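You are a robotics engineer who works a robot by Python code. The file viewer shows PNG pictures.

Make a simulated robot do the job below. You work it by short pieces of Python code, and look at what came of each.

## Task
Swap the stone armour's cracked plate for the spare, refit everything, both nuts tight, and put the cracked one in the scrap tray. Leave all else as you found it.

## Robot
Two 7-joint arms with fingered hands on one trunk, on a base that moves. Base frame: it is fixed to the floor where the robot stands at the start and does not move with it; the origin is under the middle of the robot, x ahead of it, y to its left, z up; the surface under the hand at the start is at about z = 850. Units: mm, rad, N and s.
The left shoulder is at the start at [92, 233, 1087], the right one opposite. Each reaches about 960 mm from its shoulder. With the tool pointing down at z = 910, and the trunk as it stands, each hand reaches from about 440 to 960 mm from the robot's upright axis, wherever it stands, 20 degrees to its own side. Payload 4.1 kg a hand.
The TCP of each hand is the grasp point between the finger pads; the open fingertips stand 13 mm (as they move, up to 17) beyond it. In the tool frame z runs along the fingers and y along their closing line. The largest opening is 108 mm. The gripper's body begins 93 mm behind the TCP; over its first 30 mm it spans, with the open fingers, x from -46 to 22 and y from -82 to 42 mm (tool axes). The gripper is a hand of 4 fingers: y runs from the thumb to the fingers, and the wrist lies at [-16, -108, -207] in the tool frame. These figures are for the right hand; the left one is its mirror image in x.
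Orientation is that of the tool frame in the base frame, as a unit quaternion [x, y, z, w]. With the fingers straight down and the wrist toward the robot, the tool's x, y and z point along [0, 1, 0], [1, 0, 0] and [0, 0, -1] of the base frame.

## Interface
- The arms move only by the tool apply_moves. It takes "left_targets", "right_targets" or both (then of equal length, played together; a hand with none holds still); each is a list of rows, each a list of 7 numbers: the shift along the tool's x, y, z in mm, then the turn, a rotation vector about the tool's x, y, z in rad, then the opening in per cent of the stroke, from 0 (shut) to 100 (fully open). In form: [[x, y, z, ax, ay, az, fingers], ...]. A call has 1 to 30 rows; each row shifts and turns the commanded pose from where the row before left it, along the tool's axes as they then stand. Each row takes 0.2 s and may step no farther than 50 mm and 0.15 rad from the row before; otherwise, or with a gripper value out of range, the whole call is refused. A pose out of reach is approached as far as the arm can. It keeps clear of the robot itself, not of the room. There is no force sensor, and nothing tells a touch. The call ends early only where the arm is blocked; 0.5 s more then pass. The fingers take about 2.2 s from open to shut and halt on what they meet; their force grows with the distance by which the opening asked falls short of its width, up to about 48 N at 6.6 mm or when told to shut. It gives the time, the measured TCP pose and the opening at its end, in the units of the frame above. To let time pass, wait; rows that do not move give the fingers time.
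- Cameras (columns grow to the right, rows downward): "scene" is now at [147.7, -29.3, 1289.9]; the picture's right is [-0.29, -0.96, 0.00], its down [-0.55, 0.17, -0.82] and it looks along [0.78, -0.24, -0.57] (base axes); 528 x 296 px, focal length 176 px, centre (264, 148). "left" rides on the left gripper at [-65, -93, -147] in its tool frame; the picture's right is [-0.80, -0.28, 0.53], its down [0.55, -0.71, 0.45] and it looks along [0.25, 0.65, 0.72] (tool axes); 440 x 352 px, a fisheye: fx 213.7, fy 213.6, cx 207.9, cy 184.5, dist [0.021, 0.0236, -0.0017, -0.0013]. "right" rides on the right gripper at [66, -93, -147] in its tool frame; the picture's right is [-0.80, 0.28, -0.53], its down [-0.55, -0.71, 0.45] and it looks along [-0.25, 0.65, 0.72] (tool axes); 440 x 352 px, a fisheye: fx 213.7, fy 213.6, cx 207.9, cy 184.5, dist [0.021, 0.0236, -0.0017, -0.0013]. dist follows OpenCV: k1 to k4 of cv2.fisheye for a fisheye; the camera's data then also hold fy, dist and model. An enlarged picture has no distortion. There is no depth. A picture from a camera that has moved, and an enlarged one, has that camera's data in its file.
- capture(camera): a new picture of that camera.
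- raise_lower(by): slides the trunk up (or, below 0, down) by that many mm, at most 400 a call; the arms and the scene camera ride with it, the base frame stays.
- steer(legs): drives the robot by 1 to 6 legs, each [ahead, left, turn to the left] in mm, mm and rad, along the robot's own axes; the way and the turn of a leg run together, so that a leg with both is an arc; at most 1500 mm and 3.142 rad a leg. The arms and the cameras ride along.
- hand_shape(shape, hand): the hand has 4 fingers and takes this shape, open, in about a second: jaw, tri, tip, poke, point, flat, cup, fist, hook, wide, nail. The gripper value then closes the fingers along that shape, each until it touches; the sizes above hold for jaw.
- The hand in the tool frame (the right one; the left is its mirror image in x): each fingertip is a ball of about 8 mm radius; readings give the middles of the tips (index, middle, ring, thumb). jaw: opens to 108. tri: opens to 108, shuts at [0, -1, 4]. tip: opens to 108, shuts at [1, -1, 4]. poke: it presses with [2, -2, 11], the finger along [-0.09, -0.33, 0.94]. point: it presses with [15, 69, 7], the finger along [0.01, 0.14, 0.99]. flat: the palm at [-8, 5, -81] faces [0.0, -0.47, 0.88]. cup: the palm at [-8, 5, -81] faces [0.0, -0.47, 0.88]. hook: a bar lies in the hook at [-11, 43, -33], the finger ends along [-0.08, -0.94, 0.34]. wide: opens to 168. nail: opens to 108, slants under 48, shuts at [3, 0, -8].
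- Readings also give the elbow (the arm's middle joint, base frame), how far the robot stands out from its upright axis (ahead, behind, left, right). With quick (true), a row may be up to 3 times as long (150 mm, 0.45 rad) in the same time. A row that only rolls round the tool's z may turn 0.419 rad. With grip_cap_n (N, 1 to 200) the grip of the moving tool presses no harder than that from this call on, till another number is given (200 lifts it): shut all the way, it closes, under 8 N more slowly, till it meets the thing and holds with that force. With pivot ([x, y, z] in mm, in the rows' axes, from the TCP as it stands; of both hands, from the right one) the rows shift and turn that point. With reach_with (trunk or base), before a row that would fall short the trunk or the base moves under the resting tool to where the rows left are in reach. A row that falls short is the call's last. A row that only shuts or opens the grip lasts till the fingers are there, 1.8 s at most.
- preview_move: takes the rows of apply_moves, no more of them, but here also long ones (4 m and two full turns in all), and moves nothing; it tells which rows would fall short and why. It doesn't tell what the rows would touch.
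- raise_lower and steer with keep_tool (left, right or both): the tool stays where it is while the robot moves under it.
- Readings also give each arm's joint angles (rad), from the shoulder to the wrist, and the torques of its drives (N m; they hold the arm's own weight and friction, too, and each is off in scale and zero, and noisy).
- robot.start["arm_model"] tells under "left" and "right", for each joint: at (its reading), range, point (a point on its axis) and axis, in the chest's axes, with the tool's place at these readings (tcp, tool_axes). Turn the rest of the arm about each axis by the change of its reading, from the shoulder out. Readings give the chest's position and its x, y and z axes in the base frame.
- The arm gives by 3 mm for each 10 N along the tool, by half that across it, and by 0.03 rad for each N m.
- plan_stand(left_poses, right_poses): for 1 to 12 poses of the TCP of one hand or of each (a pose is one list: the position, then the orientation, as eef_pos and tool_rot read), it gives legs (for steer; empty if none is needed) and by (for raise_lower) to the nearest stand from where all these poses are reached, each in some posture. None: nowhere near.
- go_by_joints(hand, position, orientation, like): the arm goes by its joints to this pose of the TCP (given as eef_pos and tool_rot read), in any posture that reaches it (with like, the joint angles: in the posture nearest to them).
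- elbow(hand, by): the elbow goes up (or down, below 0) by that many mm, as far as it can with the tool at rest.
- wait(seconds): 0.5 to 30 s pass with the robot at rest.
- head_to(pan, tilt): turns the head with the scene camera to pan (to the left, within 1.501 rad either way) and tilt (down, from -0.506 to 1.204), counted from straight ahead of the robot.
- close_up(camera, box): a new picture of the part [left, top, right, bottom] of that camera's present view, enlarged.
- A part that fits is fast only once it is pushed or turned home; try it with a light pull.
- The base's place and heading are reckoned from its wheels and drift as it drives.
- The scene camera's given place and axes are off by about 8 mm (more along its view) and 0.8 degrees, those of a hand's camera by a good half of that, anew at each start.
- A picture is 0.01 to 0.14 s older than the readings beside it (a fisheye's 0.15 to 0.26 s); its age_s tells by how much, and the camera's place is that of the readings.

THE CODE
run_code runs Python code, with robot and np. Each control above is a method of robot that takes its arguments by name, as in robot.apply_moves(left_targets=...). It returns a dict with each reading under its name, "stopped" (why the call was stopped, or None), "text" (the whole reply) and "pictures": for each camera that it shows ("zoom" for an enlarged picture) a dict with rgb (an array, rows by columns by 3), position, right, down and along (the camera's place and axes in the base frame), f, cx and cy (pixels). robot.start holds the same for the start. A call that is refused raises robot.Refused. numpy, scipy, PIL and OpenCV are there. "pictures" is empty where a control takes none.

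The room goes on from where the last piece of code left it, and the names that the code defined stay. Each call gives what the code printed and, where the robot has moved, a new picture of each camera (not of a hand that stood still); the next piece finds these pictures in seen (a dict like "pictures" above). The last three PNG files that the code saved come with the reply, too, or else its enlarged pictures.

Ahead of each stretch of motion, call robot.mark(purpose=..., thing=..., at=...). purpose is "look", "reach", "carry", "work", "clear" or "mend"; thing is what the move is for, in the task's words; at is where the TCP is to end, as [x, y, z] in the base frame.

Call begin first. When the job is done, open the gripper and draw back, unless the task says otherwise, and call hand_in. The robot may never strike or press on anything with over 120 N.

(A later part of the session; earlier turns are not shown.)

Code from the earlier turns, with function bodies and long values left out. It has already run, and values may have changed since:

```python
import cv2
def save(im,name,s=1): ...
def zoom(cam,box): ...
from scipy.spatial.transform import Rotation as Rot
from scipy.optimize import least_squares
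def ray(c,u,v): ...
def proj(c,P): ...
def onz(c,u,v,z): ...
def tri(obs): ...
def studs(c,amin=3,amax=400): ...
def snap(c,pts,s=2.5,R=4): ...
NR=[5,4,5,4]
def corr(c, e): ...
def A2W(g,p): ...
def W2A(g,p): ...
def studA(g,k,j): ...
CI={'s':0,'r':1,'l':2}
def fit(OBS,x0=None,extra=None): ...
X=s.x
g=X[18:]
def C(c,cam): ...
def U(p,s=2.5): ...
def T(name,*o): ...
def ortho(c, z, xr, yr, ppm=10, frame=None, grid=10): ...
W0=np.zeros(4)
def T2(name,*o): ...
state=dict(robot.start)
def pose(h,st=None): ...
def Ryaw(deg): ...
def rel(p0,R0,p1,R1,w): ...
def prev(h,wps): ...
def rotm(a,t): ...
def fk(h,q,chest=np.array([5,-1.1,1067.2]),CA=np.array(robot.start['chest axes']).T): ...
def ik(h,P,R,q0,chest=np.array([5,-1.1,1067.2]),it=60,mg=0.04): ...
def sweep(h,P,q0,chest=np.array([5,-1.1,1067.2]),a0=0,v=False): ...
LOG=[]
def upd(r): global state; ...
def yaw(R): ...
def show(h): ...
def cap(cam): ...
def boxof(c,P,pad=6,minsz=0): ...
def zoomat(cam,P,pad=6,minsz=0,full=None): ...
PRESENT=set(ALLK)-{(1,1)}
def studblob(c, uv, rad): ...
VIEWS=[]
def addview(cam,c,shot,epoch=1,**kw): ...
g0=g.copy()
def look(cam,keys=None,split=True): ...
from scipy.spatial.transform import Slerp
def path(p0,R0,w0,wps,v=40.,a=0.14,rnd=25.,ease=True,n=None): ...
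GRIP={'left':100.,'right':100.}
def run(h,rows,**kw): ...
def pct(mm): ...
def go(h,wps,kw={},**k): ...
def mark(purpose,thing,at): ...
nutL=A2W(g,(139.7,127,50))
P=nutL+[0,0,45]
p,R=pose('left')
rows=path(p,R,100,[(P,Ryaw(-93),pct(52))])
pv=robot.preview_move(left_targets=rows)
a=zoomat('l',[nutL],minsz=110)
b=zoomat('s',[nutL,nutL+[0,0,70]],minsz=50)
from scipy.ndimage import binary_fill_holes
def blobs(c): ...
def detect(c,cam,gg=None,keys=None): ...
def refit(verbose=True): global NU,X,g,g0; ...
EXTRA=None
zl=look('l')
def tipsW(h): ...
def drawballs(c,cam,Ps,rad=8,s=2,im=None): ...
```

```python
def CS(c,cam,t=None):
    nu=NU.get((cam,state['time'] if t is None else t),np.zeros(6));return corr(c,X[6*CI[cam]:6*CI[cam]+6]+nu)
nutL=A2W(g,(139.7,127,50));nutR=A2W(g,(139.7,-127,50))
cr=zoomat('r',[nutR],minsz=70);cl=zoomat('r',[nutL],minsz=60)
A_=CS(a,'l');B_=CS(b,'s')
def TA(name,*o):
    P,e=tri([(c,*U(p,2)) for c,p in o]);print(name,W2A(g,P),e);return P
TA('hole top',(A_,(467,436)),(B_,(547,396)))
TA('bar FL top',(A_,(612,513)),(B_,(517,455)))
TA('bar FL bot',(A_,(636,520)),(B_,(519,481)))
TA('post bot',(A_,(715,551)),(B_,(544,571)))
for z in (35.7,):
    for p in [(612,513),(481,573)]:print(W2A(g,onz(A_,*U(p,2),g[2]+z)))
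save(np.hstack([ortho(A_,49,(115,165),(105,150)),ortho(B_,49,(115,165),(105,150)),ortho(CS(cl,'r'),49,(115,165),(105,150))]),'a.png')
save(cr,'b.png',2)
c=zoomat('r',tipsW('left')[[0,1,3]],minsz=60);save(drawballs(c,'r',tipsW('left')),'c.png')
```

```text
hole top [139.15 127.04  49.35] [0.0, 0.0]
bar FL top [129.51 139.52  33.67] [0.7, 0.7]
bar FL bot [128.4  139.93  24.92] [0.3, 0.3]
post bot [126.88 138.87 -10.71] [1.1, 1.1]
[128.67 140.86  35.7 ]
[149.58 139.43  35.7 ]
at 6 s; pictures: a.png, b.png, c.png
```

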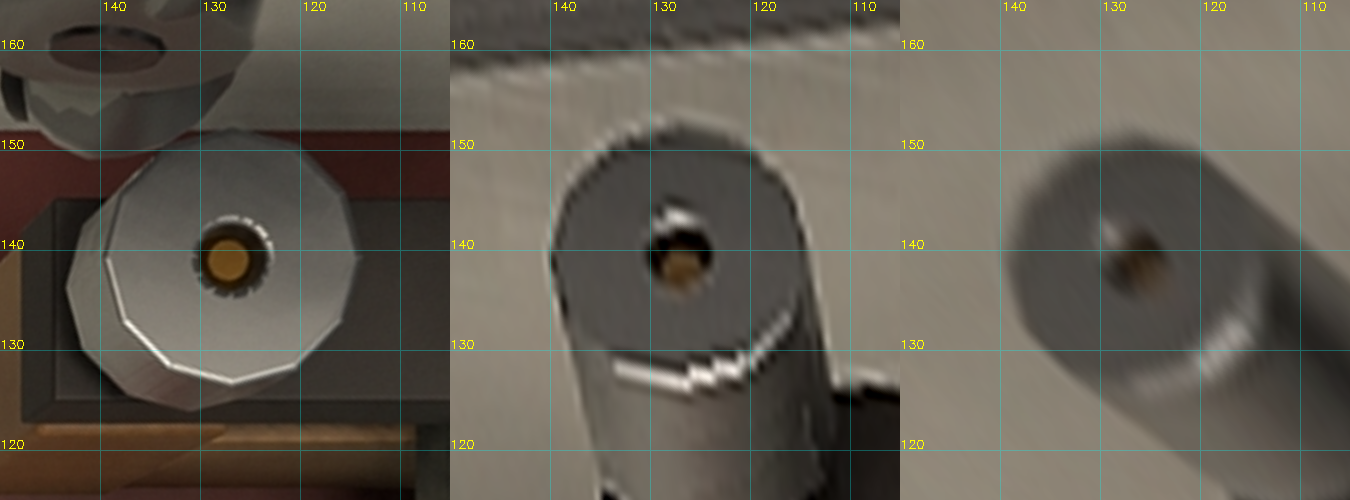

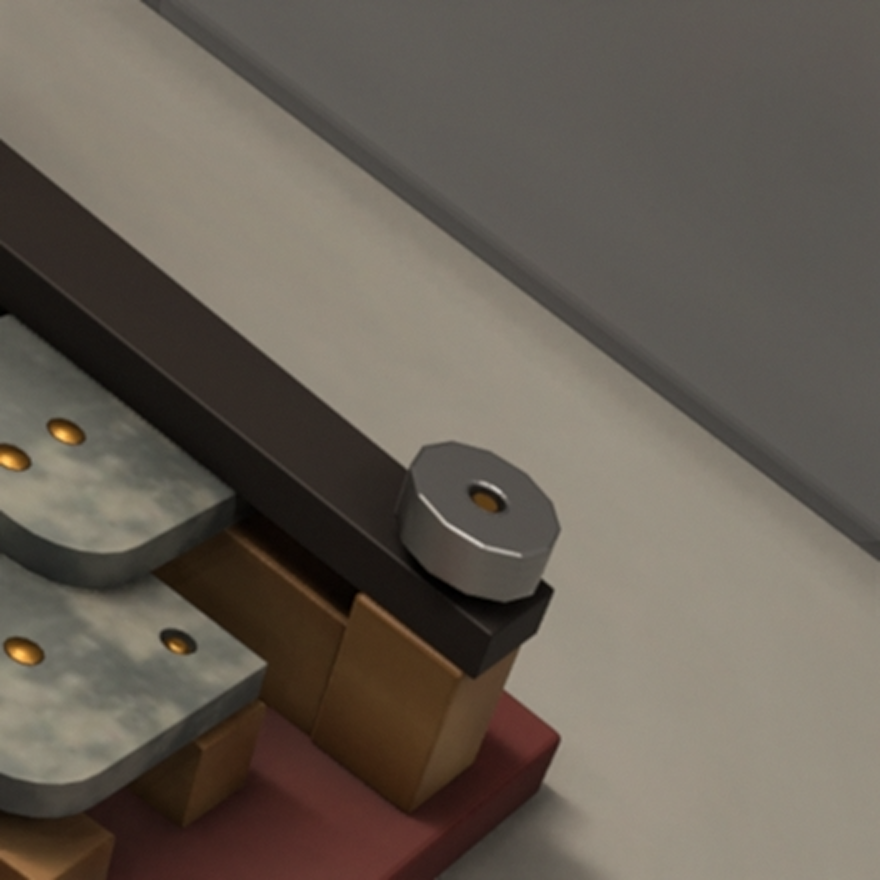

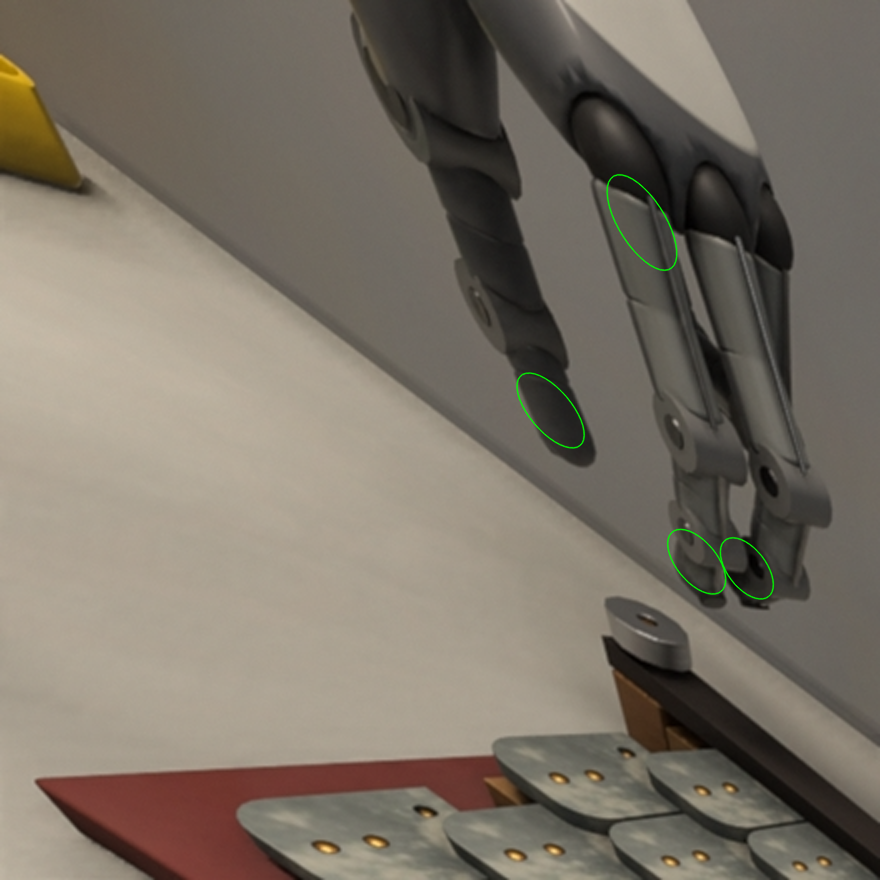

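```python
nutL=A2W(g,(139.2,127,49.2));nutR=A2W(g,(139.2,-127,49.2))
OFF=np.array([0.5,-1.1,0])
def nutpose(N,a,dz): 
    R=Ryaw(a);return N+[0,0,dz]-R.apply(OFF),R
P,R=nutpose(nutL,-93,1.8)
mark('reach','left nut',P)
r=go('left',[(P,R,pct(38))],v=15);show('left');print(P)
zs=look('s');zl=look('l')
a=zoomat('l',[nutL],minsz=90);save(drawballs(a,'l',tipsW('left')),'a.png')
b=zoomat('s',[nutL],minsz=50);save(drawballs(b,'s',tipsW('left')),'b.png')
c=zoomat('r',[nutL],minsz=40);save(drawballs(c,'r',tipsW('left')),'c.png')
```

```text
left t 7.9 [811.4 -86.9 927.9] A [139.31 126.68  51.21] yaw -93.09 z [  0.    0.  -57.3] w 36.5
   tips [[-9.0, 25.0, 4.3], [10.2, 25.5, 4.3], [26.5, -7.9, -60.0], [1.4, -25.4, 3.4]] 
   q [1.436, 0.483, -0.75, 0.909, 1.724, -1.534, -0.934] tau [29.41, 8.33, 7.15, 3.6, -0.5, 0.59, 0.09]
[810.75 -87.64 927.69]
s 34 resid mm mean [ 0.47 -0.06] sd [0.08 0.07]
l 18 resid mm mean [0.86 0.11] sd [0.13 0.03]
l 16 resid mm mean [1.13 0.07] sd [0.12 0.04]
at 8 s; pictures: scene, left, a.png, b.png, c.png
```

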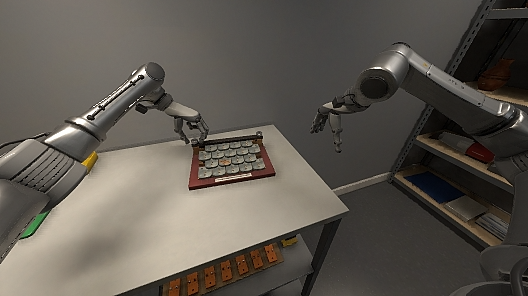

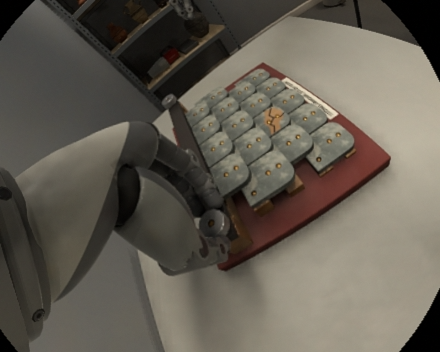

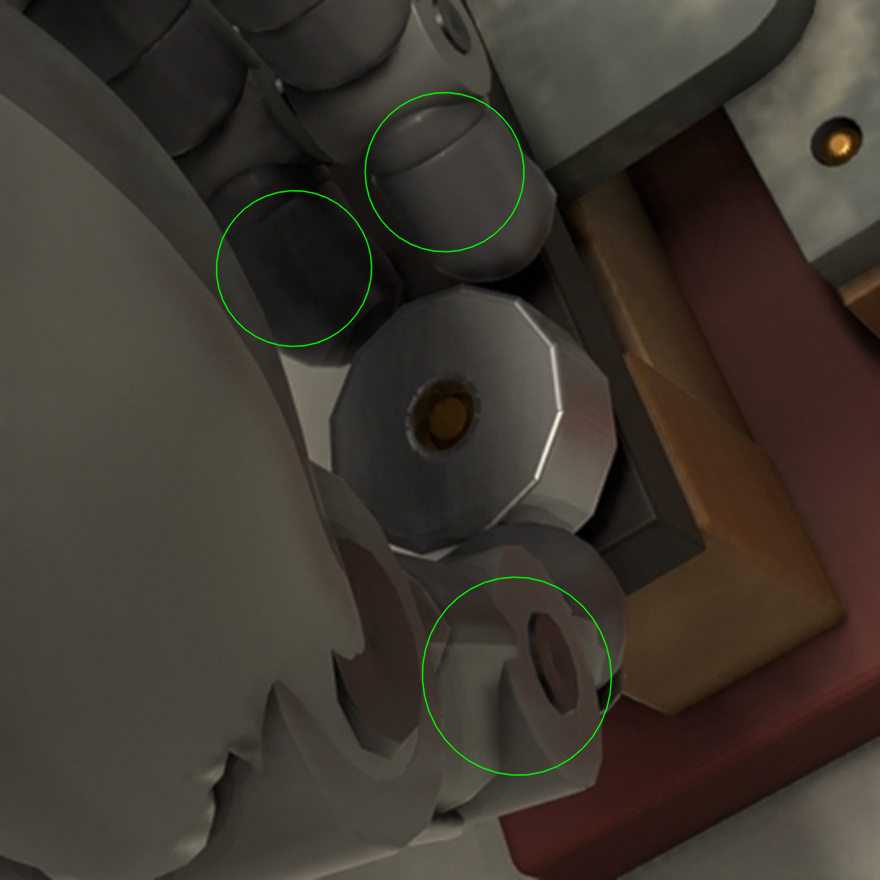

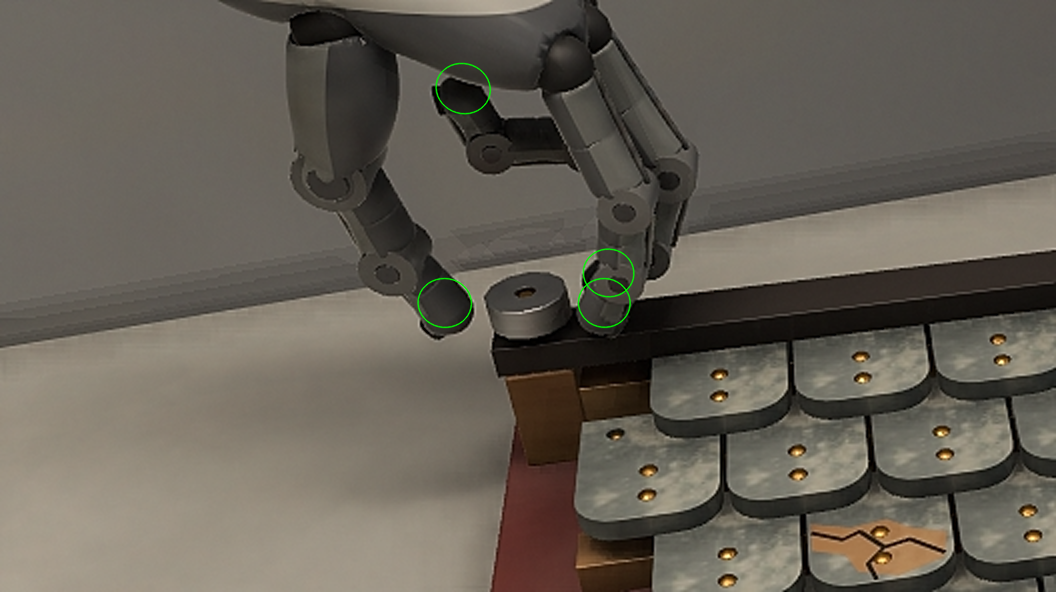

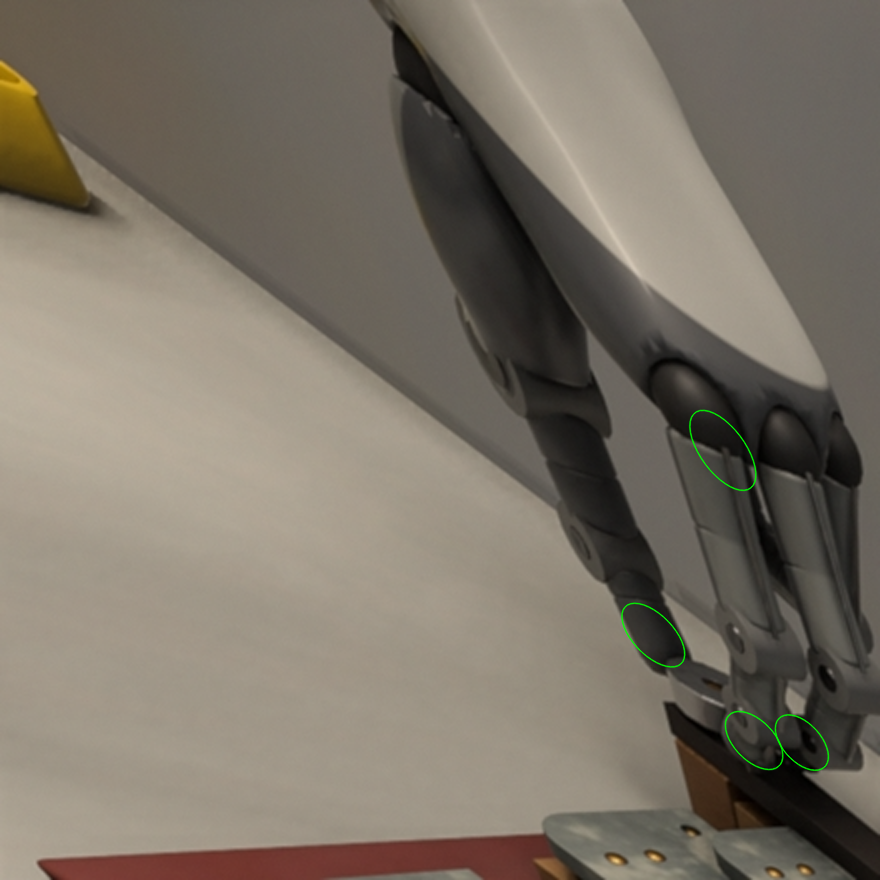

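```python
mark('reach','left nut',pose('left')[0])
r=run('left',[[0,0,0,0,0,0,0]],grip_cap_n=28);show('left')
def circ3(T):
    A=2*(T[1:,:2]-T[0,:2]);b=(T[1:,:2]**2).sum(1)-(T[0,:2]**2).sum();c=np.linalg.solve(A,b);return c,np.linalg.norm(T[0,:2]-c)
Tt=np.array(state['left_fingertips'])[[0,1,3]];print(circ3(Tt),circ3(W2A(g,tipsW('left')[[0,1,3]])))
zl=look('l');zs=look('s');refit()
a=zoomat('l',[nutL],minsz=90);save(drawballs(a,'l',tipsW('left')),'a.png')
b=zoomat('s',[nutL],minsz=50);save(b,'b.png',2)
```

```text
left t 9.2 [811.8 -86.7 927.7] A [139.7  126.9   51.01] yaw -93.09 z [ -0.11   0.   -57.3 ] w 18.5
   tips [[-9.5, 16.5, 3.2], [8.9, 17.1, 3.4], [26.5, -8.6, -61.6], [0.2, -17.3, 3.6]] 
   q [1.436, 0.483, -0.75, 0.908, 1.724, -1.534, -0.934] tau [29.52, 7.84, 7.19, 3.47, -0.3, 0.29, 0.09]
(array([0.22, 1.  ]), np.float64(18.29627239997658)) (array([139.91, 125.9 ]), np.float64(18.296206653026136))
l 18 resid mm mean [0.64 1.5 ] sd [0.08 0.16]
l 16 resid mm mean [0.8  1.73] sd [0.09 0.12]
s 34 resid mm mean [ 0.36 -0.02] sd [0.11 0.07]
[[-4.2   3.9   2.21  0.49  0.17 -0.21]
 [ 1.45 -3.94 -2.71 -0.02 -0.33 -0.27]
 [-3.1   4.69  4.42 -0.02 -0.01  0.14]]
g [ 665.7  -205.69  876.57   -0.05   46.     37.99    8.04   13.  ] yaw -3.0715891537304265 sd [0.58 0.51 2.27 0.17] rms 0.3784194953240851 drift [-0.91 -1.26  0.29  0.03]
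   ('l', 0) [ 0.09  0.13  0.11 -0.06 -0.01  0.01]
   ('l', 6.5) [0.13 0.18 0.02 0.04 0.05 0.  ]
   ('l', 7.9) [-0.23  0.23 -0.14 -0.02 -0.02 -0.02]
   ('l', 9.2) [-0.04 -0.8   0.05  0.03 -0.02  0.01]
   ('r', 0) [ 0.03 -0.13  0.15 -0.02  0.02  0.02]
   ('r', 6.5) [-0.01  0.09 -0.18  0.02 -0.04 -0.03]
   ('s', 0) [ 0.07 -0.02 -0.18  0.01  0.04 -0.01]
   ('s', 6.5) [-0.08  0.01  0.18 -0.   -0.01  0.01]
   ('s', 7.9) [-0.04  0.03  0.04 -0.   -0.01  0.01]
   ('s', 9.2) [ 0.04  0.   -0.03  0.   -0.01 -0.01]
at 9 s; pictures: scene, left, a.png, b.png
```

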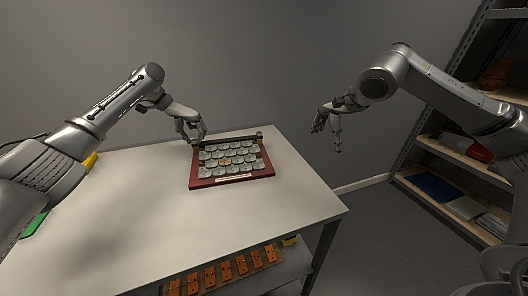

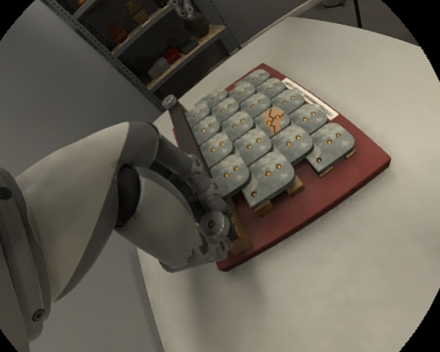

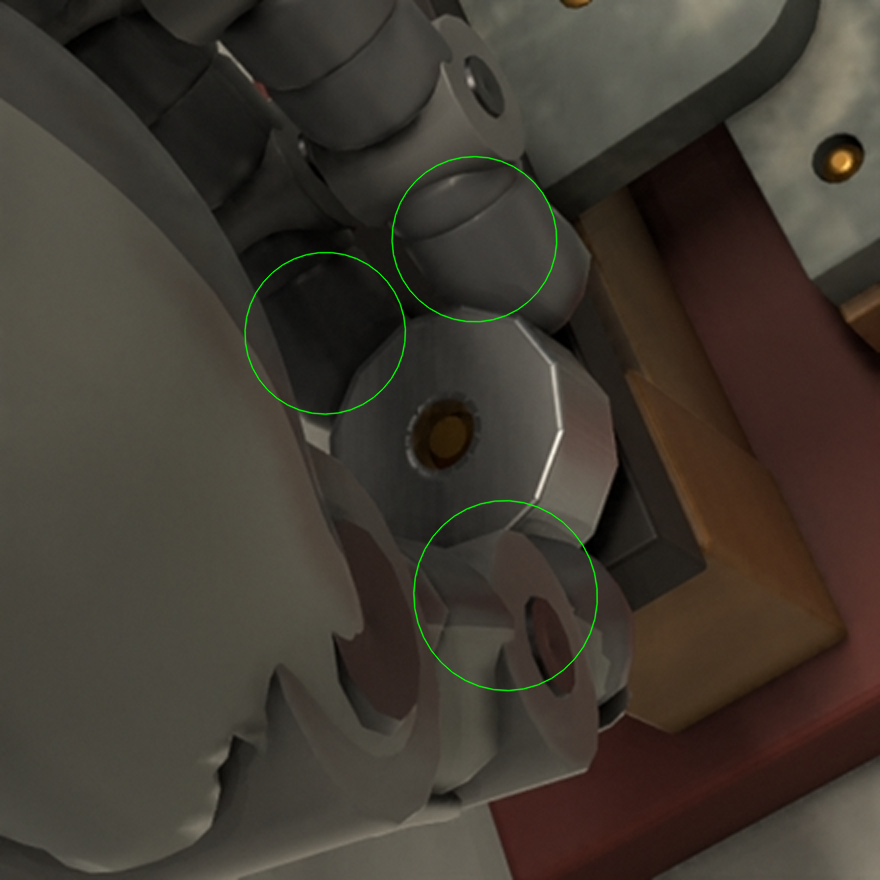

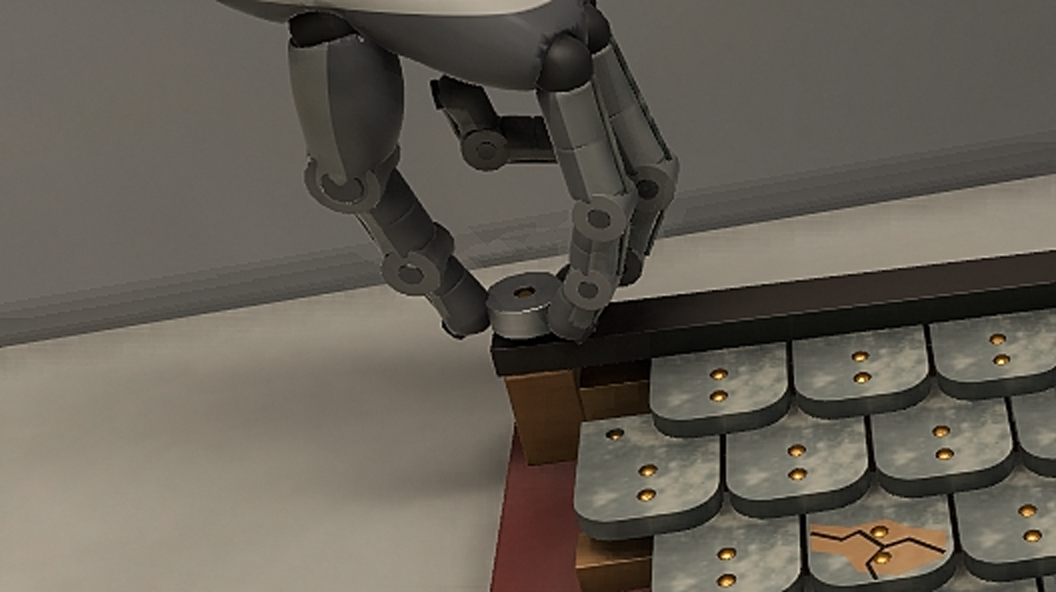

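```python
def camT(h,c):
    # camera in tool frame (mount error applied)
    p,R=pose(h);cc=C(c,h[0]);d=dict(cc);d['position']=R.inv().apply(cc['position']-p)
    for k in ('right','down','along'):d[k]=R.inv().apply(cc[k])
    return d
def handA(h,t=None):
    # true hand pose in the armour frame from the camera fit of this shot
    t=state['time'] if t is None else t
    st=[s for s in LOG if s['time']==t][-1];p,R=pose(h,st)
    v=[v for v in VIEWS if v['shot']==(h[0],t)][0];c0=C(v['c'],h[0]);c1=CS(v['c'],h[0],t)
    M0=np.array([c0[k] for k in ('right','down','along')]).T;M1=np.array([c1[k] for k in ('right','down','along')]).T
    dR=Rot.from_matrix(M1@M0.T);return c1['position']+dR.apply(p-c0['position']),dR*R
for t in (6.5,7.9,9.2):
    p,R=handA('left',t);print(t,W2A(g,p),yaw(R),R.apply([0,0,1])*57.3,'nut in tool',R.inv().apply(A2W(g,(139.2,127,49.2))-p))
ct=camT('left',a);print(ct['position'])
for z in (0,1,2,3):print(onz(ct,*U((443,433),2),z))
```

```text
6.5 [138.41 117.78  97.43] -93.14001101561448 [  0.06  -0.12 -57.3 ] nut in tool [ 0.72 -9.32 48.21]
7.9 [139.49 126.66  51.46] -93.05706089495074 [  0.01   0.   -57.3 ] nut in tool [-0.29 -0.34  2.26]
9.2 [139.12 125.94  51.55] -93.10905308822032 [ -0.1   -0.03 -57.3 ] nut in tool [ 0.08 -1.06  2.35]
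[ -60.97  -92.88 -142.65]
[-0.91 -2.34  0.  ]
[-0.49 -1.71  1.  ]
[-0.07 -1.07  2.  ]
[ 0.35 -0.44  3.  ]
at 9 s; pictures: none, as the robot has not moved
```

```python
PIV=[0.,-1.1,0.]
def turnrows(deg,dz=0.,w=0.,step=0.145,sh=(0,0)):
    # deg>0: anticlockwise from above; dz>0: up
    T=np.radians(abs(deg));N=max(2,int(np.ceil(T/step+0.9)));wt=np.ones(N);wt[0]=.6;wt[-1]=.5;wt/=wt.sum()
    rows=[[0.,0.,float(-dz*k),0.,0.,float(-np.radians(deg)*k),float(w)] for k in wt]
    rows[0][0]+=sh[0];rows[0][1]+=sh[1]
    return rows
def nutang(c,cam,N,z=None):
    return ortho(c,N[2] if z is None else z,(N[0]-18,N[0]+18),(N[1]-18,N[1]+18),frame=W0)
mark('work','left nut',pose('left')[0])
r=run('left',turnrows(58,0.2,sh=(-0.3,0.6)),pivot=PIV);show('left')
zl=look('l');zs=look('s');refit(False)
p,R=handA('left');print(W2A(g,p),yaw(R),'nut in tool',R.inv().apply(A2W(g,(139.2,127,49.2))-p))
a2=zoomat('l',[nutL],minsz=90);save(np.hstack([a['rgb'],a2['rgb']]),'a.png',1.5)
b=zoomat('s',[nutL],minsz=50);save(b,'b.png',2)
```

```text
left t 11.4 [809.9 -90.3 928.7] A [137.82 122.95  52.13] yaw -34.97 z [ -0.05   0.1  -57.3 ] w 13.4
   tips [[-8.0, 12.9, 3.6], [10.7, 15.2, 4.2], [26.3, -4.0, -71.5], [-0.8, -14.9, 2.0]] 
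   q [1.299, 0.663, -0.923, 1.527, 1.136, -1.244, 0.457] tau [27.28, 11.33, 10.64, -0.35, -2.7, 0.18, -0.16]
l 18 resid mm mean [-0.1   0.09] sd [0.38 0.14]
l 16 resid mm mean [-0.97  0.07] sd [0.26 0.13]
s 34 resid mm mean [ 0.21 -0.15] sd [0.14 0.09]
[138.06 122.47  51.58] -35.21726563954427 nut in tool [ 4.45 -1.44  2.38]
at 11 s; pictures: scene, left, a.png, b.png
```

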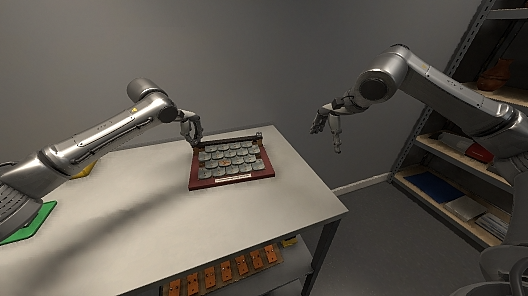

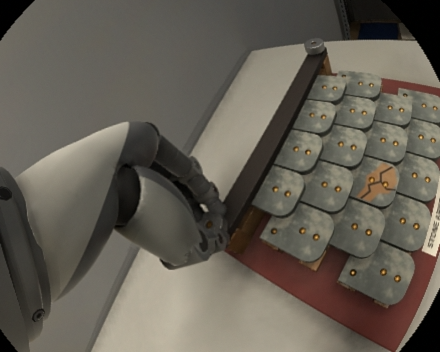

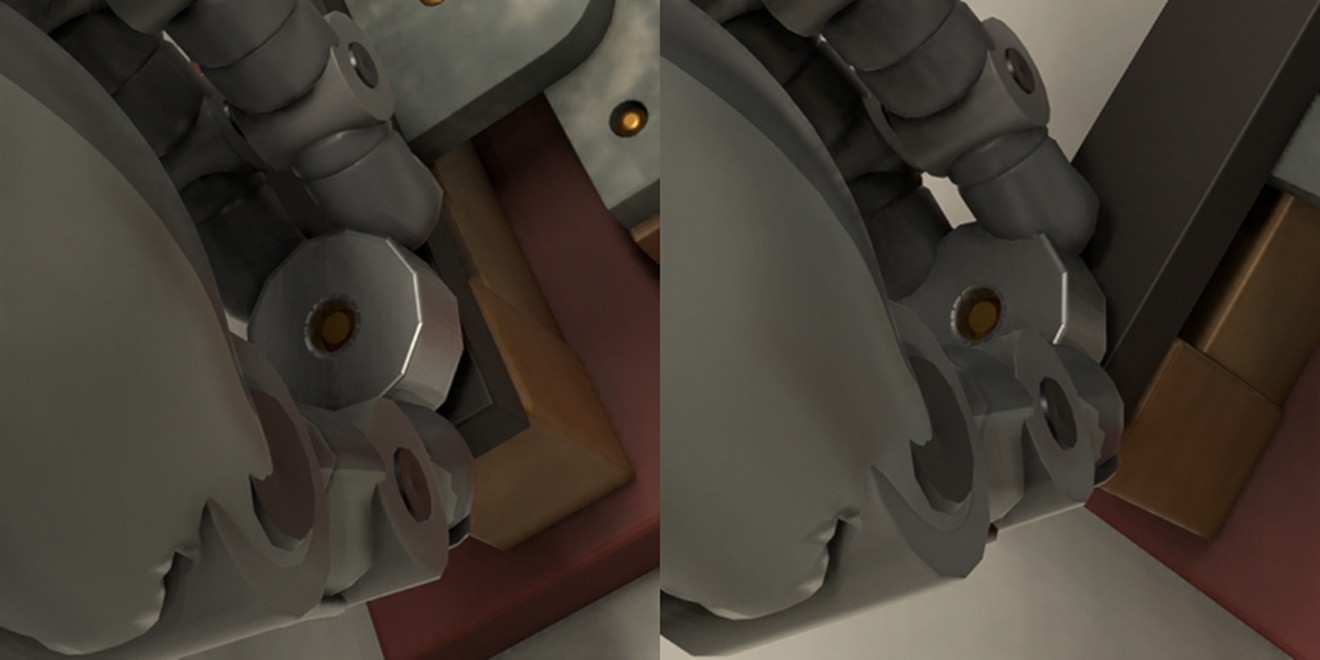

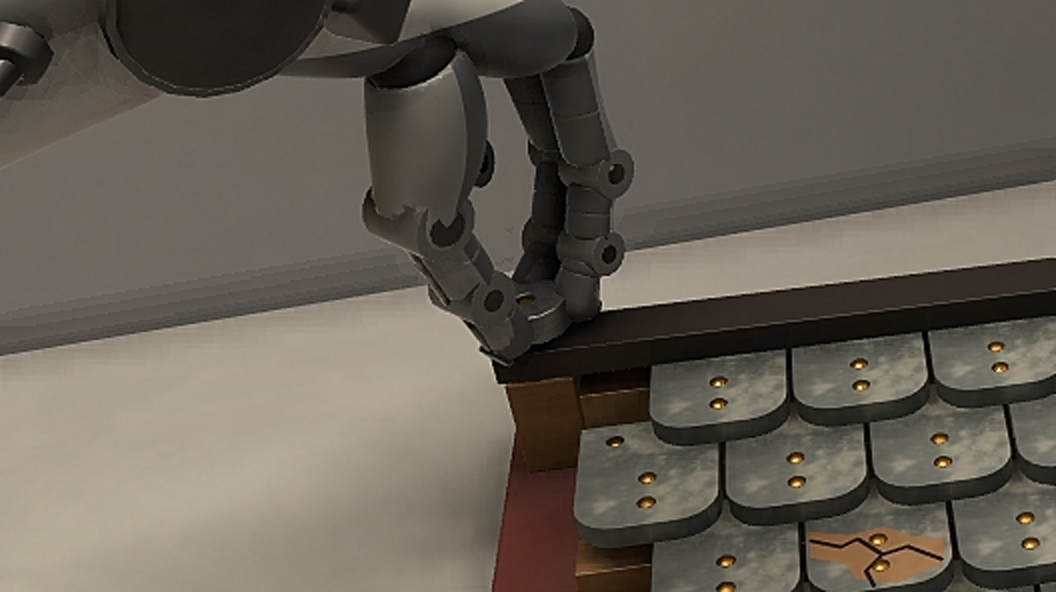

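```python
zr=look('r');refit()
b=zoomat('s',[nutL],minsz=40);c=zoomat('r',[nutL],minsz=30)
A2=CS(a2,'l');B2=CS(b,'s')
def circle(c,N,r,im,s=2,col=(0,255,0),n=48,ph=0):
    t=np.linspace(0,2*np.pi,n+1)+ph;uv=proj(c,N+r*np.stack([np.cos(t),np.sin(t),0*t],1))
    cv2.polylines(im,[(((uv+.5)*s-.5)*16).astype(np.int32)],True,col,1,cv2.LINE_AA,4);return im
def big(c,s=2):return cv2.resize(c['rgb'],None,fx=s,fy=s,interpolation=cv2.INTER_CUBIC)
def gam(im,gm=0.6):return (255*(im/255.)**gm).astype(np.uint8)
def poly(c,PA,im,s=2,col=(255,255,0),closed=True):
    uv=proj(c,A2W(g,PA));cv2.polylines(im,[(((uv+.5)*s-.5)*16).astype(np.int32)],closed,col,1,cv2.LINE_AA,4);return im
nutL=A2W(g,(139.2,127,49.2))
for cc,n in ((A2,'a'),(B2,'b'),(CS(c,'r'),'c')):
    im=gam(big(cc));circle(cc,nutL,12.7,im);circle(cc,nutL,3.5,im);poly(cc,[(128.4,140,35),(150.3,140,35),(150.3,-140,35),(128.4,-140,35)],im);save(im,n+'.png')
print(state['chest position'],state['chest axes'],state['robot x, y, heading'])
```

```text
r 16 resid mm mean [0.79 0.72] sd [0.21 0.21]
r 16 resid mm mean [0.49 0.84] sd [0.11 0.16]
[[-3.78  3.8   2.29  0.48  0.15 -0.22]
 [ 1.75 -4.09 -2.69 -0.02 -0.36 -0.3 ]
 [-3.05  4.77  4.88  0.05  0.05  0.14]]
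g [ 665.55 -205.96  876.54   -0.05   46.     38.      8.02   13.  ] yaw -3.0740462769005332 sd [0.46 0.43 2.3  0.15] rms 0.4221141873696853 drift [-0.77 -1.11  0.37  0.05]
   ('l', 0) [ 0.11  0.14  0.13 -0.09 -0.02  0.  ]
   ('l', 6.5) [ 0.03  0.1  -0.09  0.02  0.02 -0.02]
   ('l', 7.9) [-0.32  0.1  -0.27 -0.05 -0.05 -0.04]
   ('l', 9.2) [-0.13 -0.95 -0.08  0.   -0.05 -0.01]
   ('l', 11.4) [0.27 0.23 0.4  0.21 0.13 0.11]
   ('r', 0) [ 0.03 -0.08  0.17 -0.03  0.03  0.03]
   ('r', 6.5) [ 0.    0.24 -0.16 -0.01 -0.03 -0.02]
   ('r', 11.4) [-0.01 -0.19 -0.04  0.05 -0.02 -0.02]
   ('s', 0) [ 0.04 -0.05 -0.19  0.01  0.04 -0.01]
   ('s', 6.5) [-0.09  0.    0.17 -0.   -0.01  0.02]
   ('s', 7.9) [-0.05  0.02  0.03 -0.   -0.01  0.02]
   ('s', 9.2) [ 0.03 -0.   -0.04 -0.   -0.01  0.  ]
   ('s', 11.4) [ 0.06  0.04  0.04  0.   -0.02 -0.04]
[42.5, -152.2, 1070.0] [[1.0, -0.0007, -0.0039], [0.0007, 1.0, 0.002], [0.0039, -0.002, 1.0]] [40.8, -149.8, 0.003]
at 11 s; pictures: a.png, b.png, c.png
```

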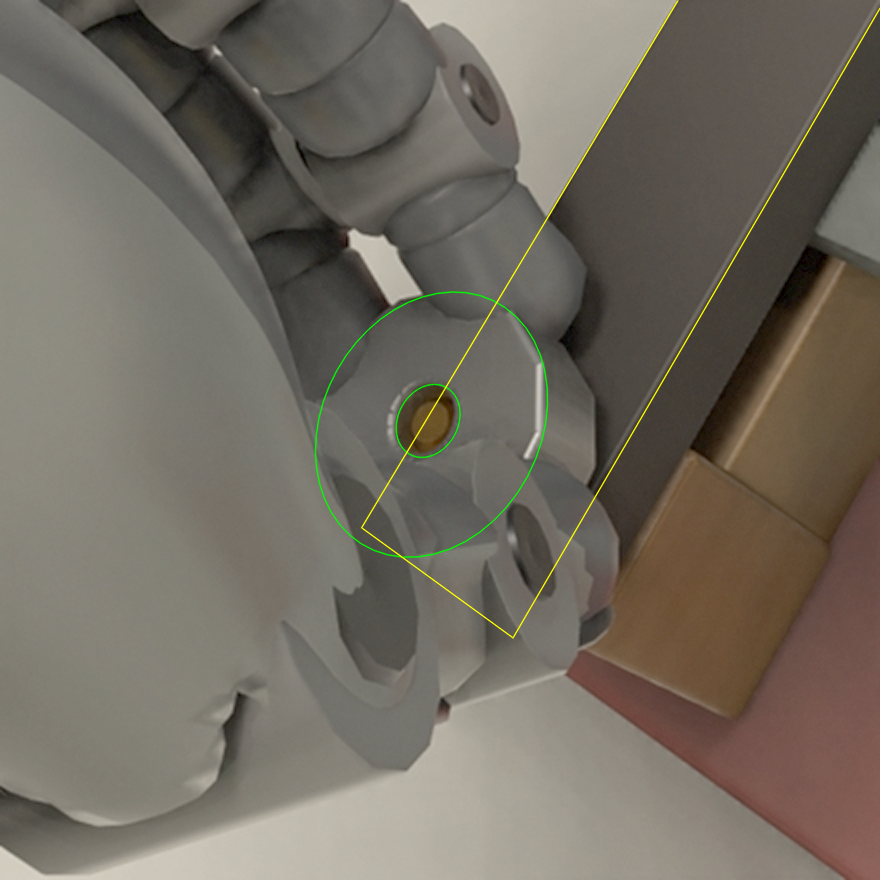

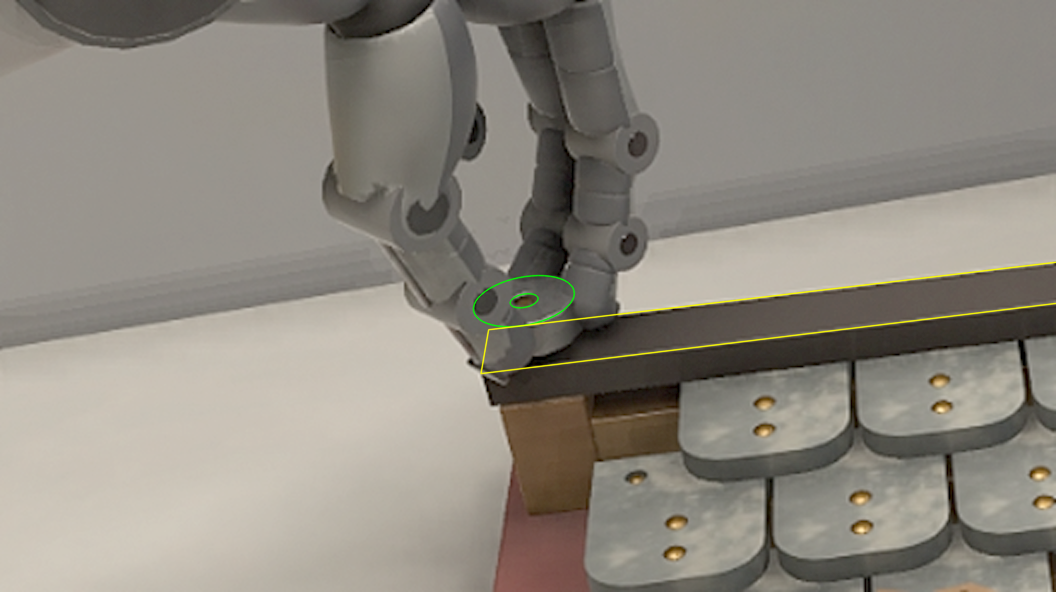

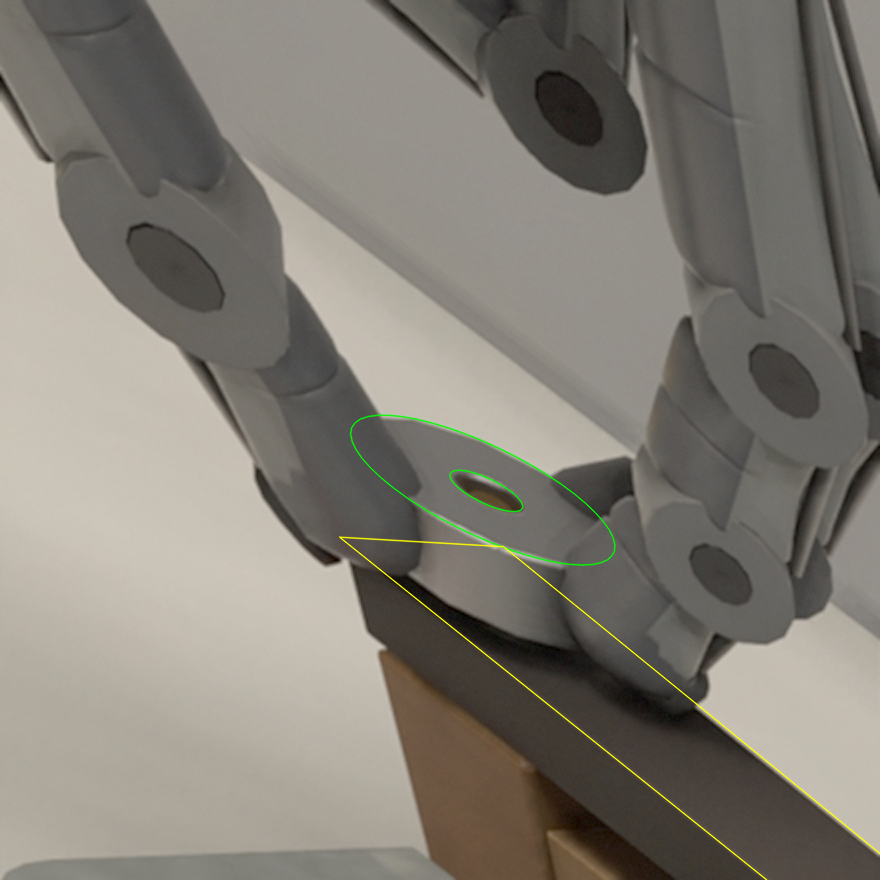

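```python
a3=zoomat('l',[nutL],minsz=50)
A1=CS(a,'l',9.2);A3=CS(a3,'l')
save(gam(np.hstack([ortho(A1,49.2,(122,156),(110,144),ppm=18,grid=5),ortho(A3,49.2,(122,156),(110,144),ppm=18,grid=5)])),'a.png')
for s_ in LOG:print(s_['time'],s_['chest position'],s_['robot x, y, heading'],s_['chest axes'][2],s_['left_eef_pos'],s_['right_eef_pos'],s_['left_joint torques'])
```

```text
1.8 [44.1, -150.3, 1066.9] [40.9, -150.0, 0.001] [0.0043, -0.0021, 1.0] [655.7, -31.4, 1091.5] [592.0, -502.4, 992.4] [22.44, 7.0, 9.62, -1.06, -1.69, 0.21, 0.1]
2.7 [43.7, -150.0, 1067.5] [40.8, -149.8, 0.003] [0.0039, -0.001, 1.0] [654.7, -28.6, 1090.3] [592.6, -501.4, 992.5] [22.47, 6.21, 9.29, -1.45, -1.76, 0.34, 0.07]
6.5 [44.5, -150.7, 1065.2] [40.8, -149.8, 0.003] [0.0045, -0.0013, 1.0] [810.4, -95.6, 974.2] [592.5, -501.3, 992.5] [29.58, 7.77, 7.26, 3.01, -0.38, 0.56, 0.08]
7.9 [44.4, -150.6, 1065.2] [40.8, -149.8, 0.003] [0.0044, -0.0013, 1.0] [811.4, -86.9, 927.9] [592.4, -501.3, 992.7] [29.41, 8.33, 7.15, 3.6, -0.5, 0.59, 0.09]
9.2 [44.6, -150.7, 1065.2] [40.8, -149.8, 0.003] [0.0047, -0.0013, 1.0] [811.8, -86.7, 927.7] [592.8, -501.3, 992.4] [29.52, 7.84, 7.19, 3.47, -0.3, 0.29, 0.09]
11.4 [42.5, -152.2, 1070.0] [40.8, -149.8, 0.003] [0.0039, -0.002, 1.0] [809.9, -90.3, 928.7] [593.8, -502.0, 993.2] [27.28, 11.33, 10.64, -0.35, -2.7, 0.18, -0.16]
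at 11 s; pictures: a.png
```

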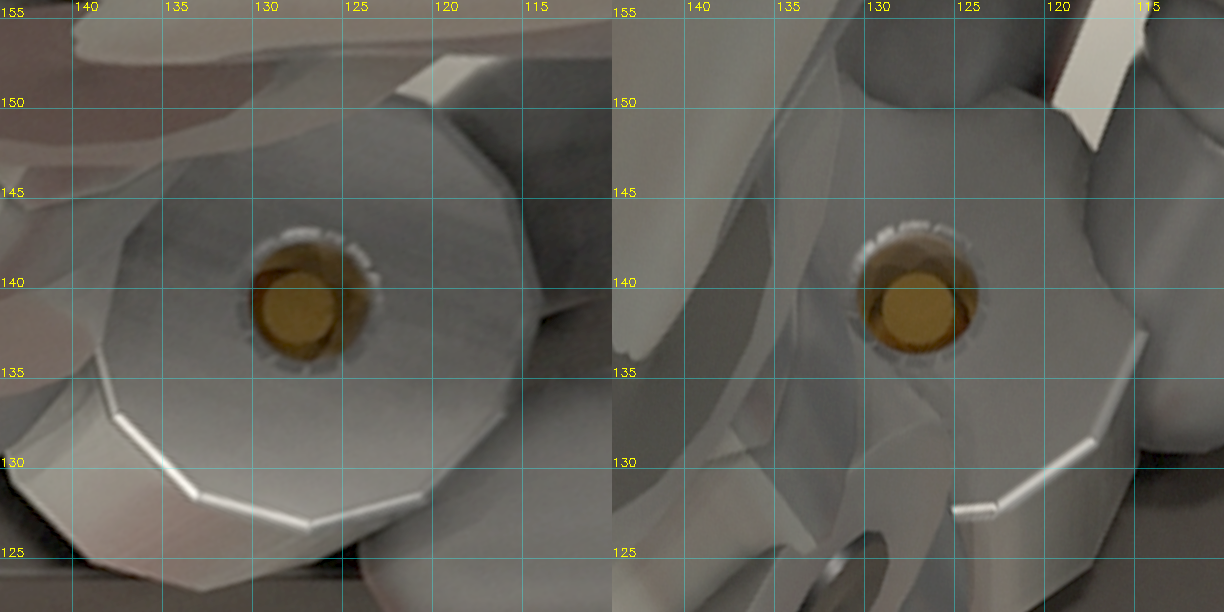

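```python
mark('work','left nut',pose('left')[0])
r=run('left',turnrows(115,1.2,sh=(1.5,0)),pivot=PIV,grip_cap_n=12);show('left')
print(state['chest position'])
zl=look('l');zs=look('s');refit(False)
def rep(h,N):
    p,R=handA(h);print('true A',W2A(g,p),'yaw %.2f'%yaw(R),'nut in tool',R.inv().apply(A2W(g,N)-p))
rep('left',(139.2,127,49.2))
a3=zoomat('l',[nutL],minsz=60);A3=CS(a3,'l')
save(gam(np.hstack([cv2.resize(a3['rgb'],(612,612)),ortho(A3,49.2,(122,156),(110,144),ppm=18,grid=5)])),'a.png')
b=zoomat('s',[nutL],minsz=40);save(gam(big(b)),'b.png')
c=zoomat('r',[nutL],minsz=30);save(circle(C(c,'r'),nutL,12.7,gam(big(c))),'c.png')
```

```text
left t 14.9 [812.5 -85.9 928.9] A [140.3  127.76  52.36] yaw 80.24 z [  0.23  -0.02 -57.3 ] w 14.8
   tips [[-10.8, 13.1, 4.6], [10.5, 14.7, 4.3], [26.3, -4.0, -71.5], [0.6, -15.9, 2.7]] 
   q [1.625, 0.272, -1.292, 0.927, 1.131, -2.019, 2.258] tau [28.02, 9.11, 6.55, -0.29, -1.41, -1.65, -0.13]
[45.8, -152.1, 1067.7]
l 10 resid mm mean [ 0.64 -0.73] sd [0.38 0.75]
s 34 resid mm mean [-3.69  0.24] sd [0.5  0.36]
true A [140.56 127.13  52.3 ] yaw 79.68 nut in tool [ 1.33 -0.3   3.11]
at 15 s; pictures: scene, left, a.png, b.png, c.png
```

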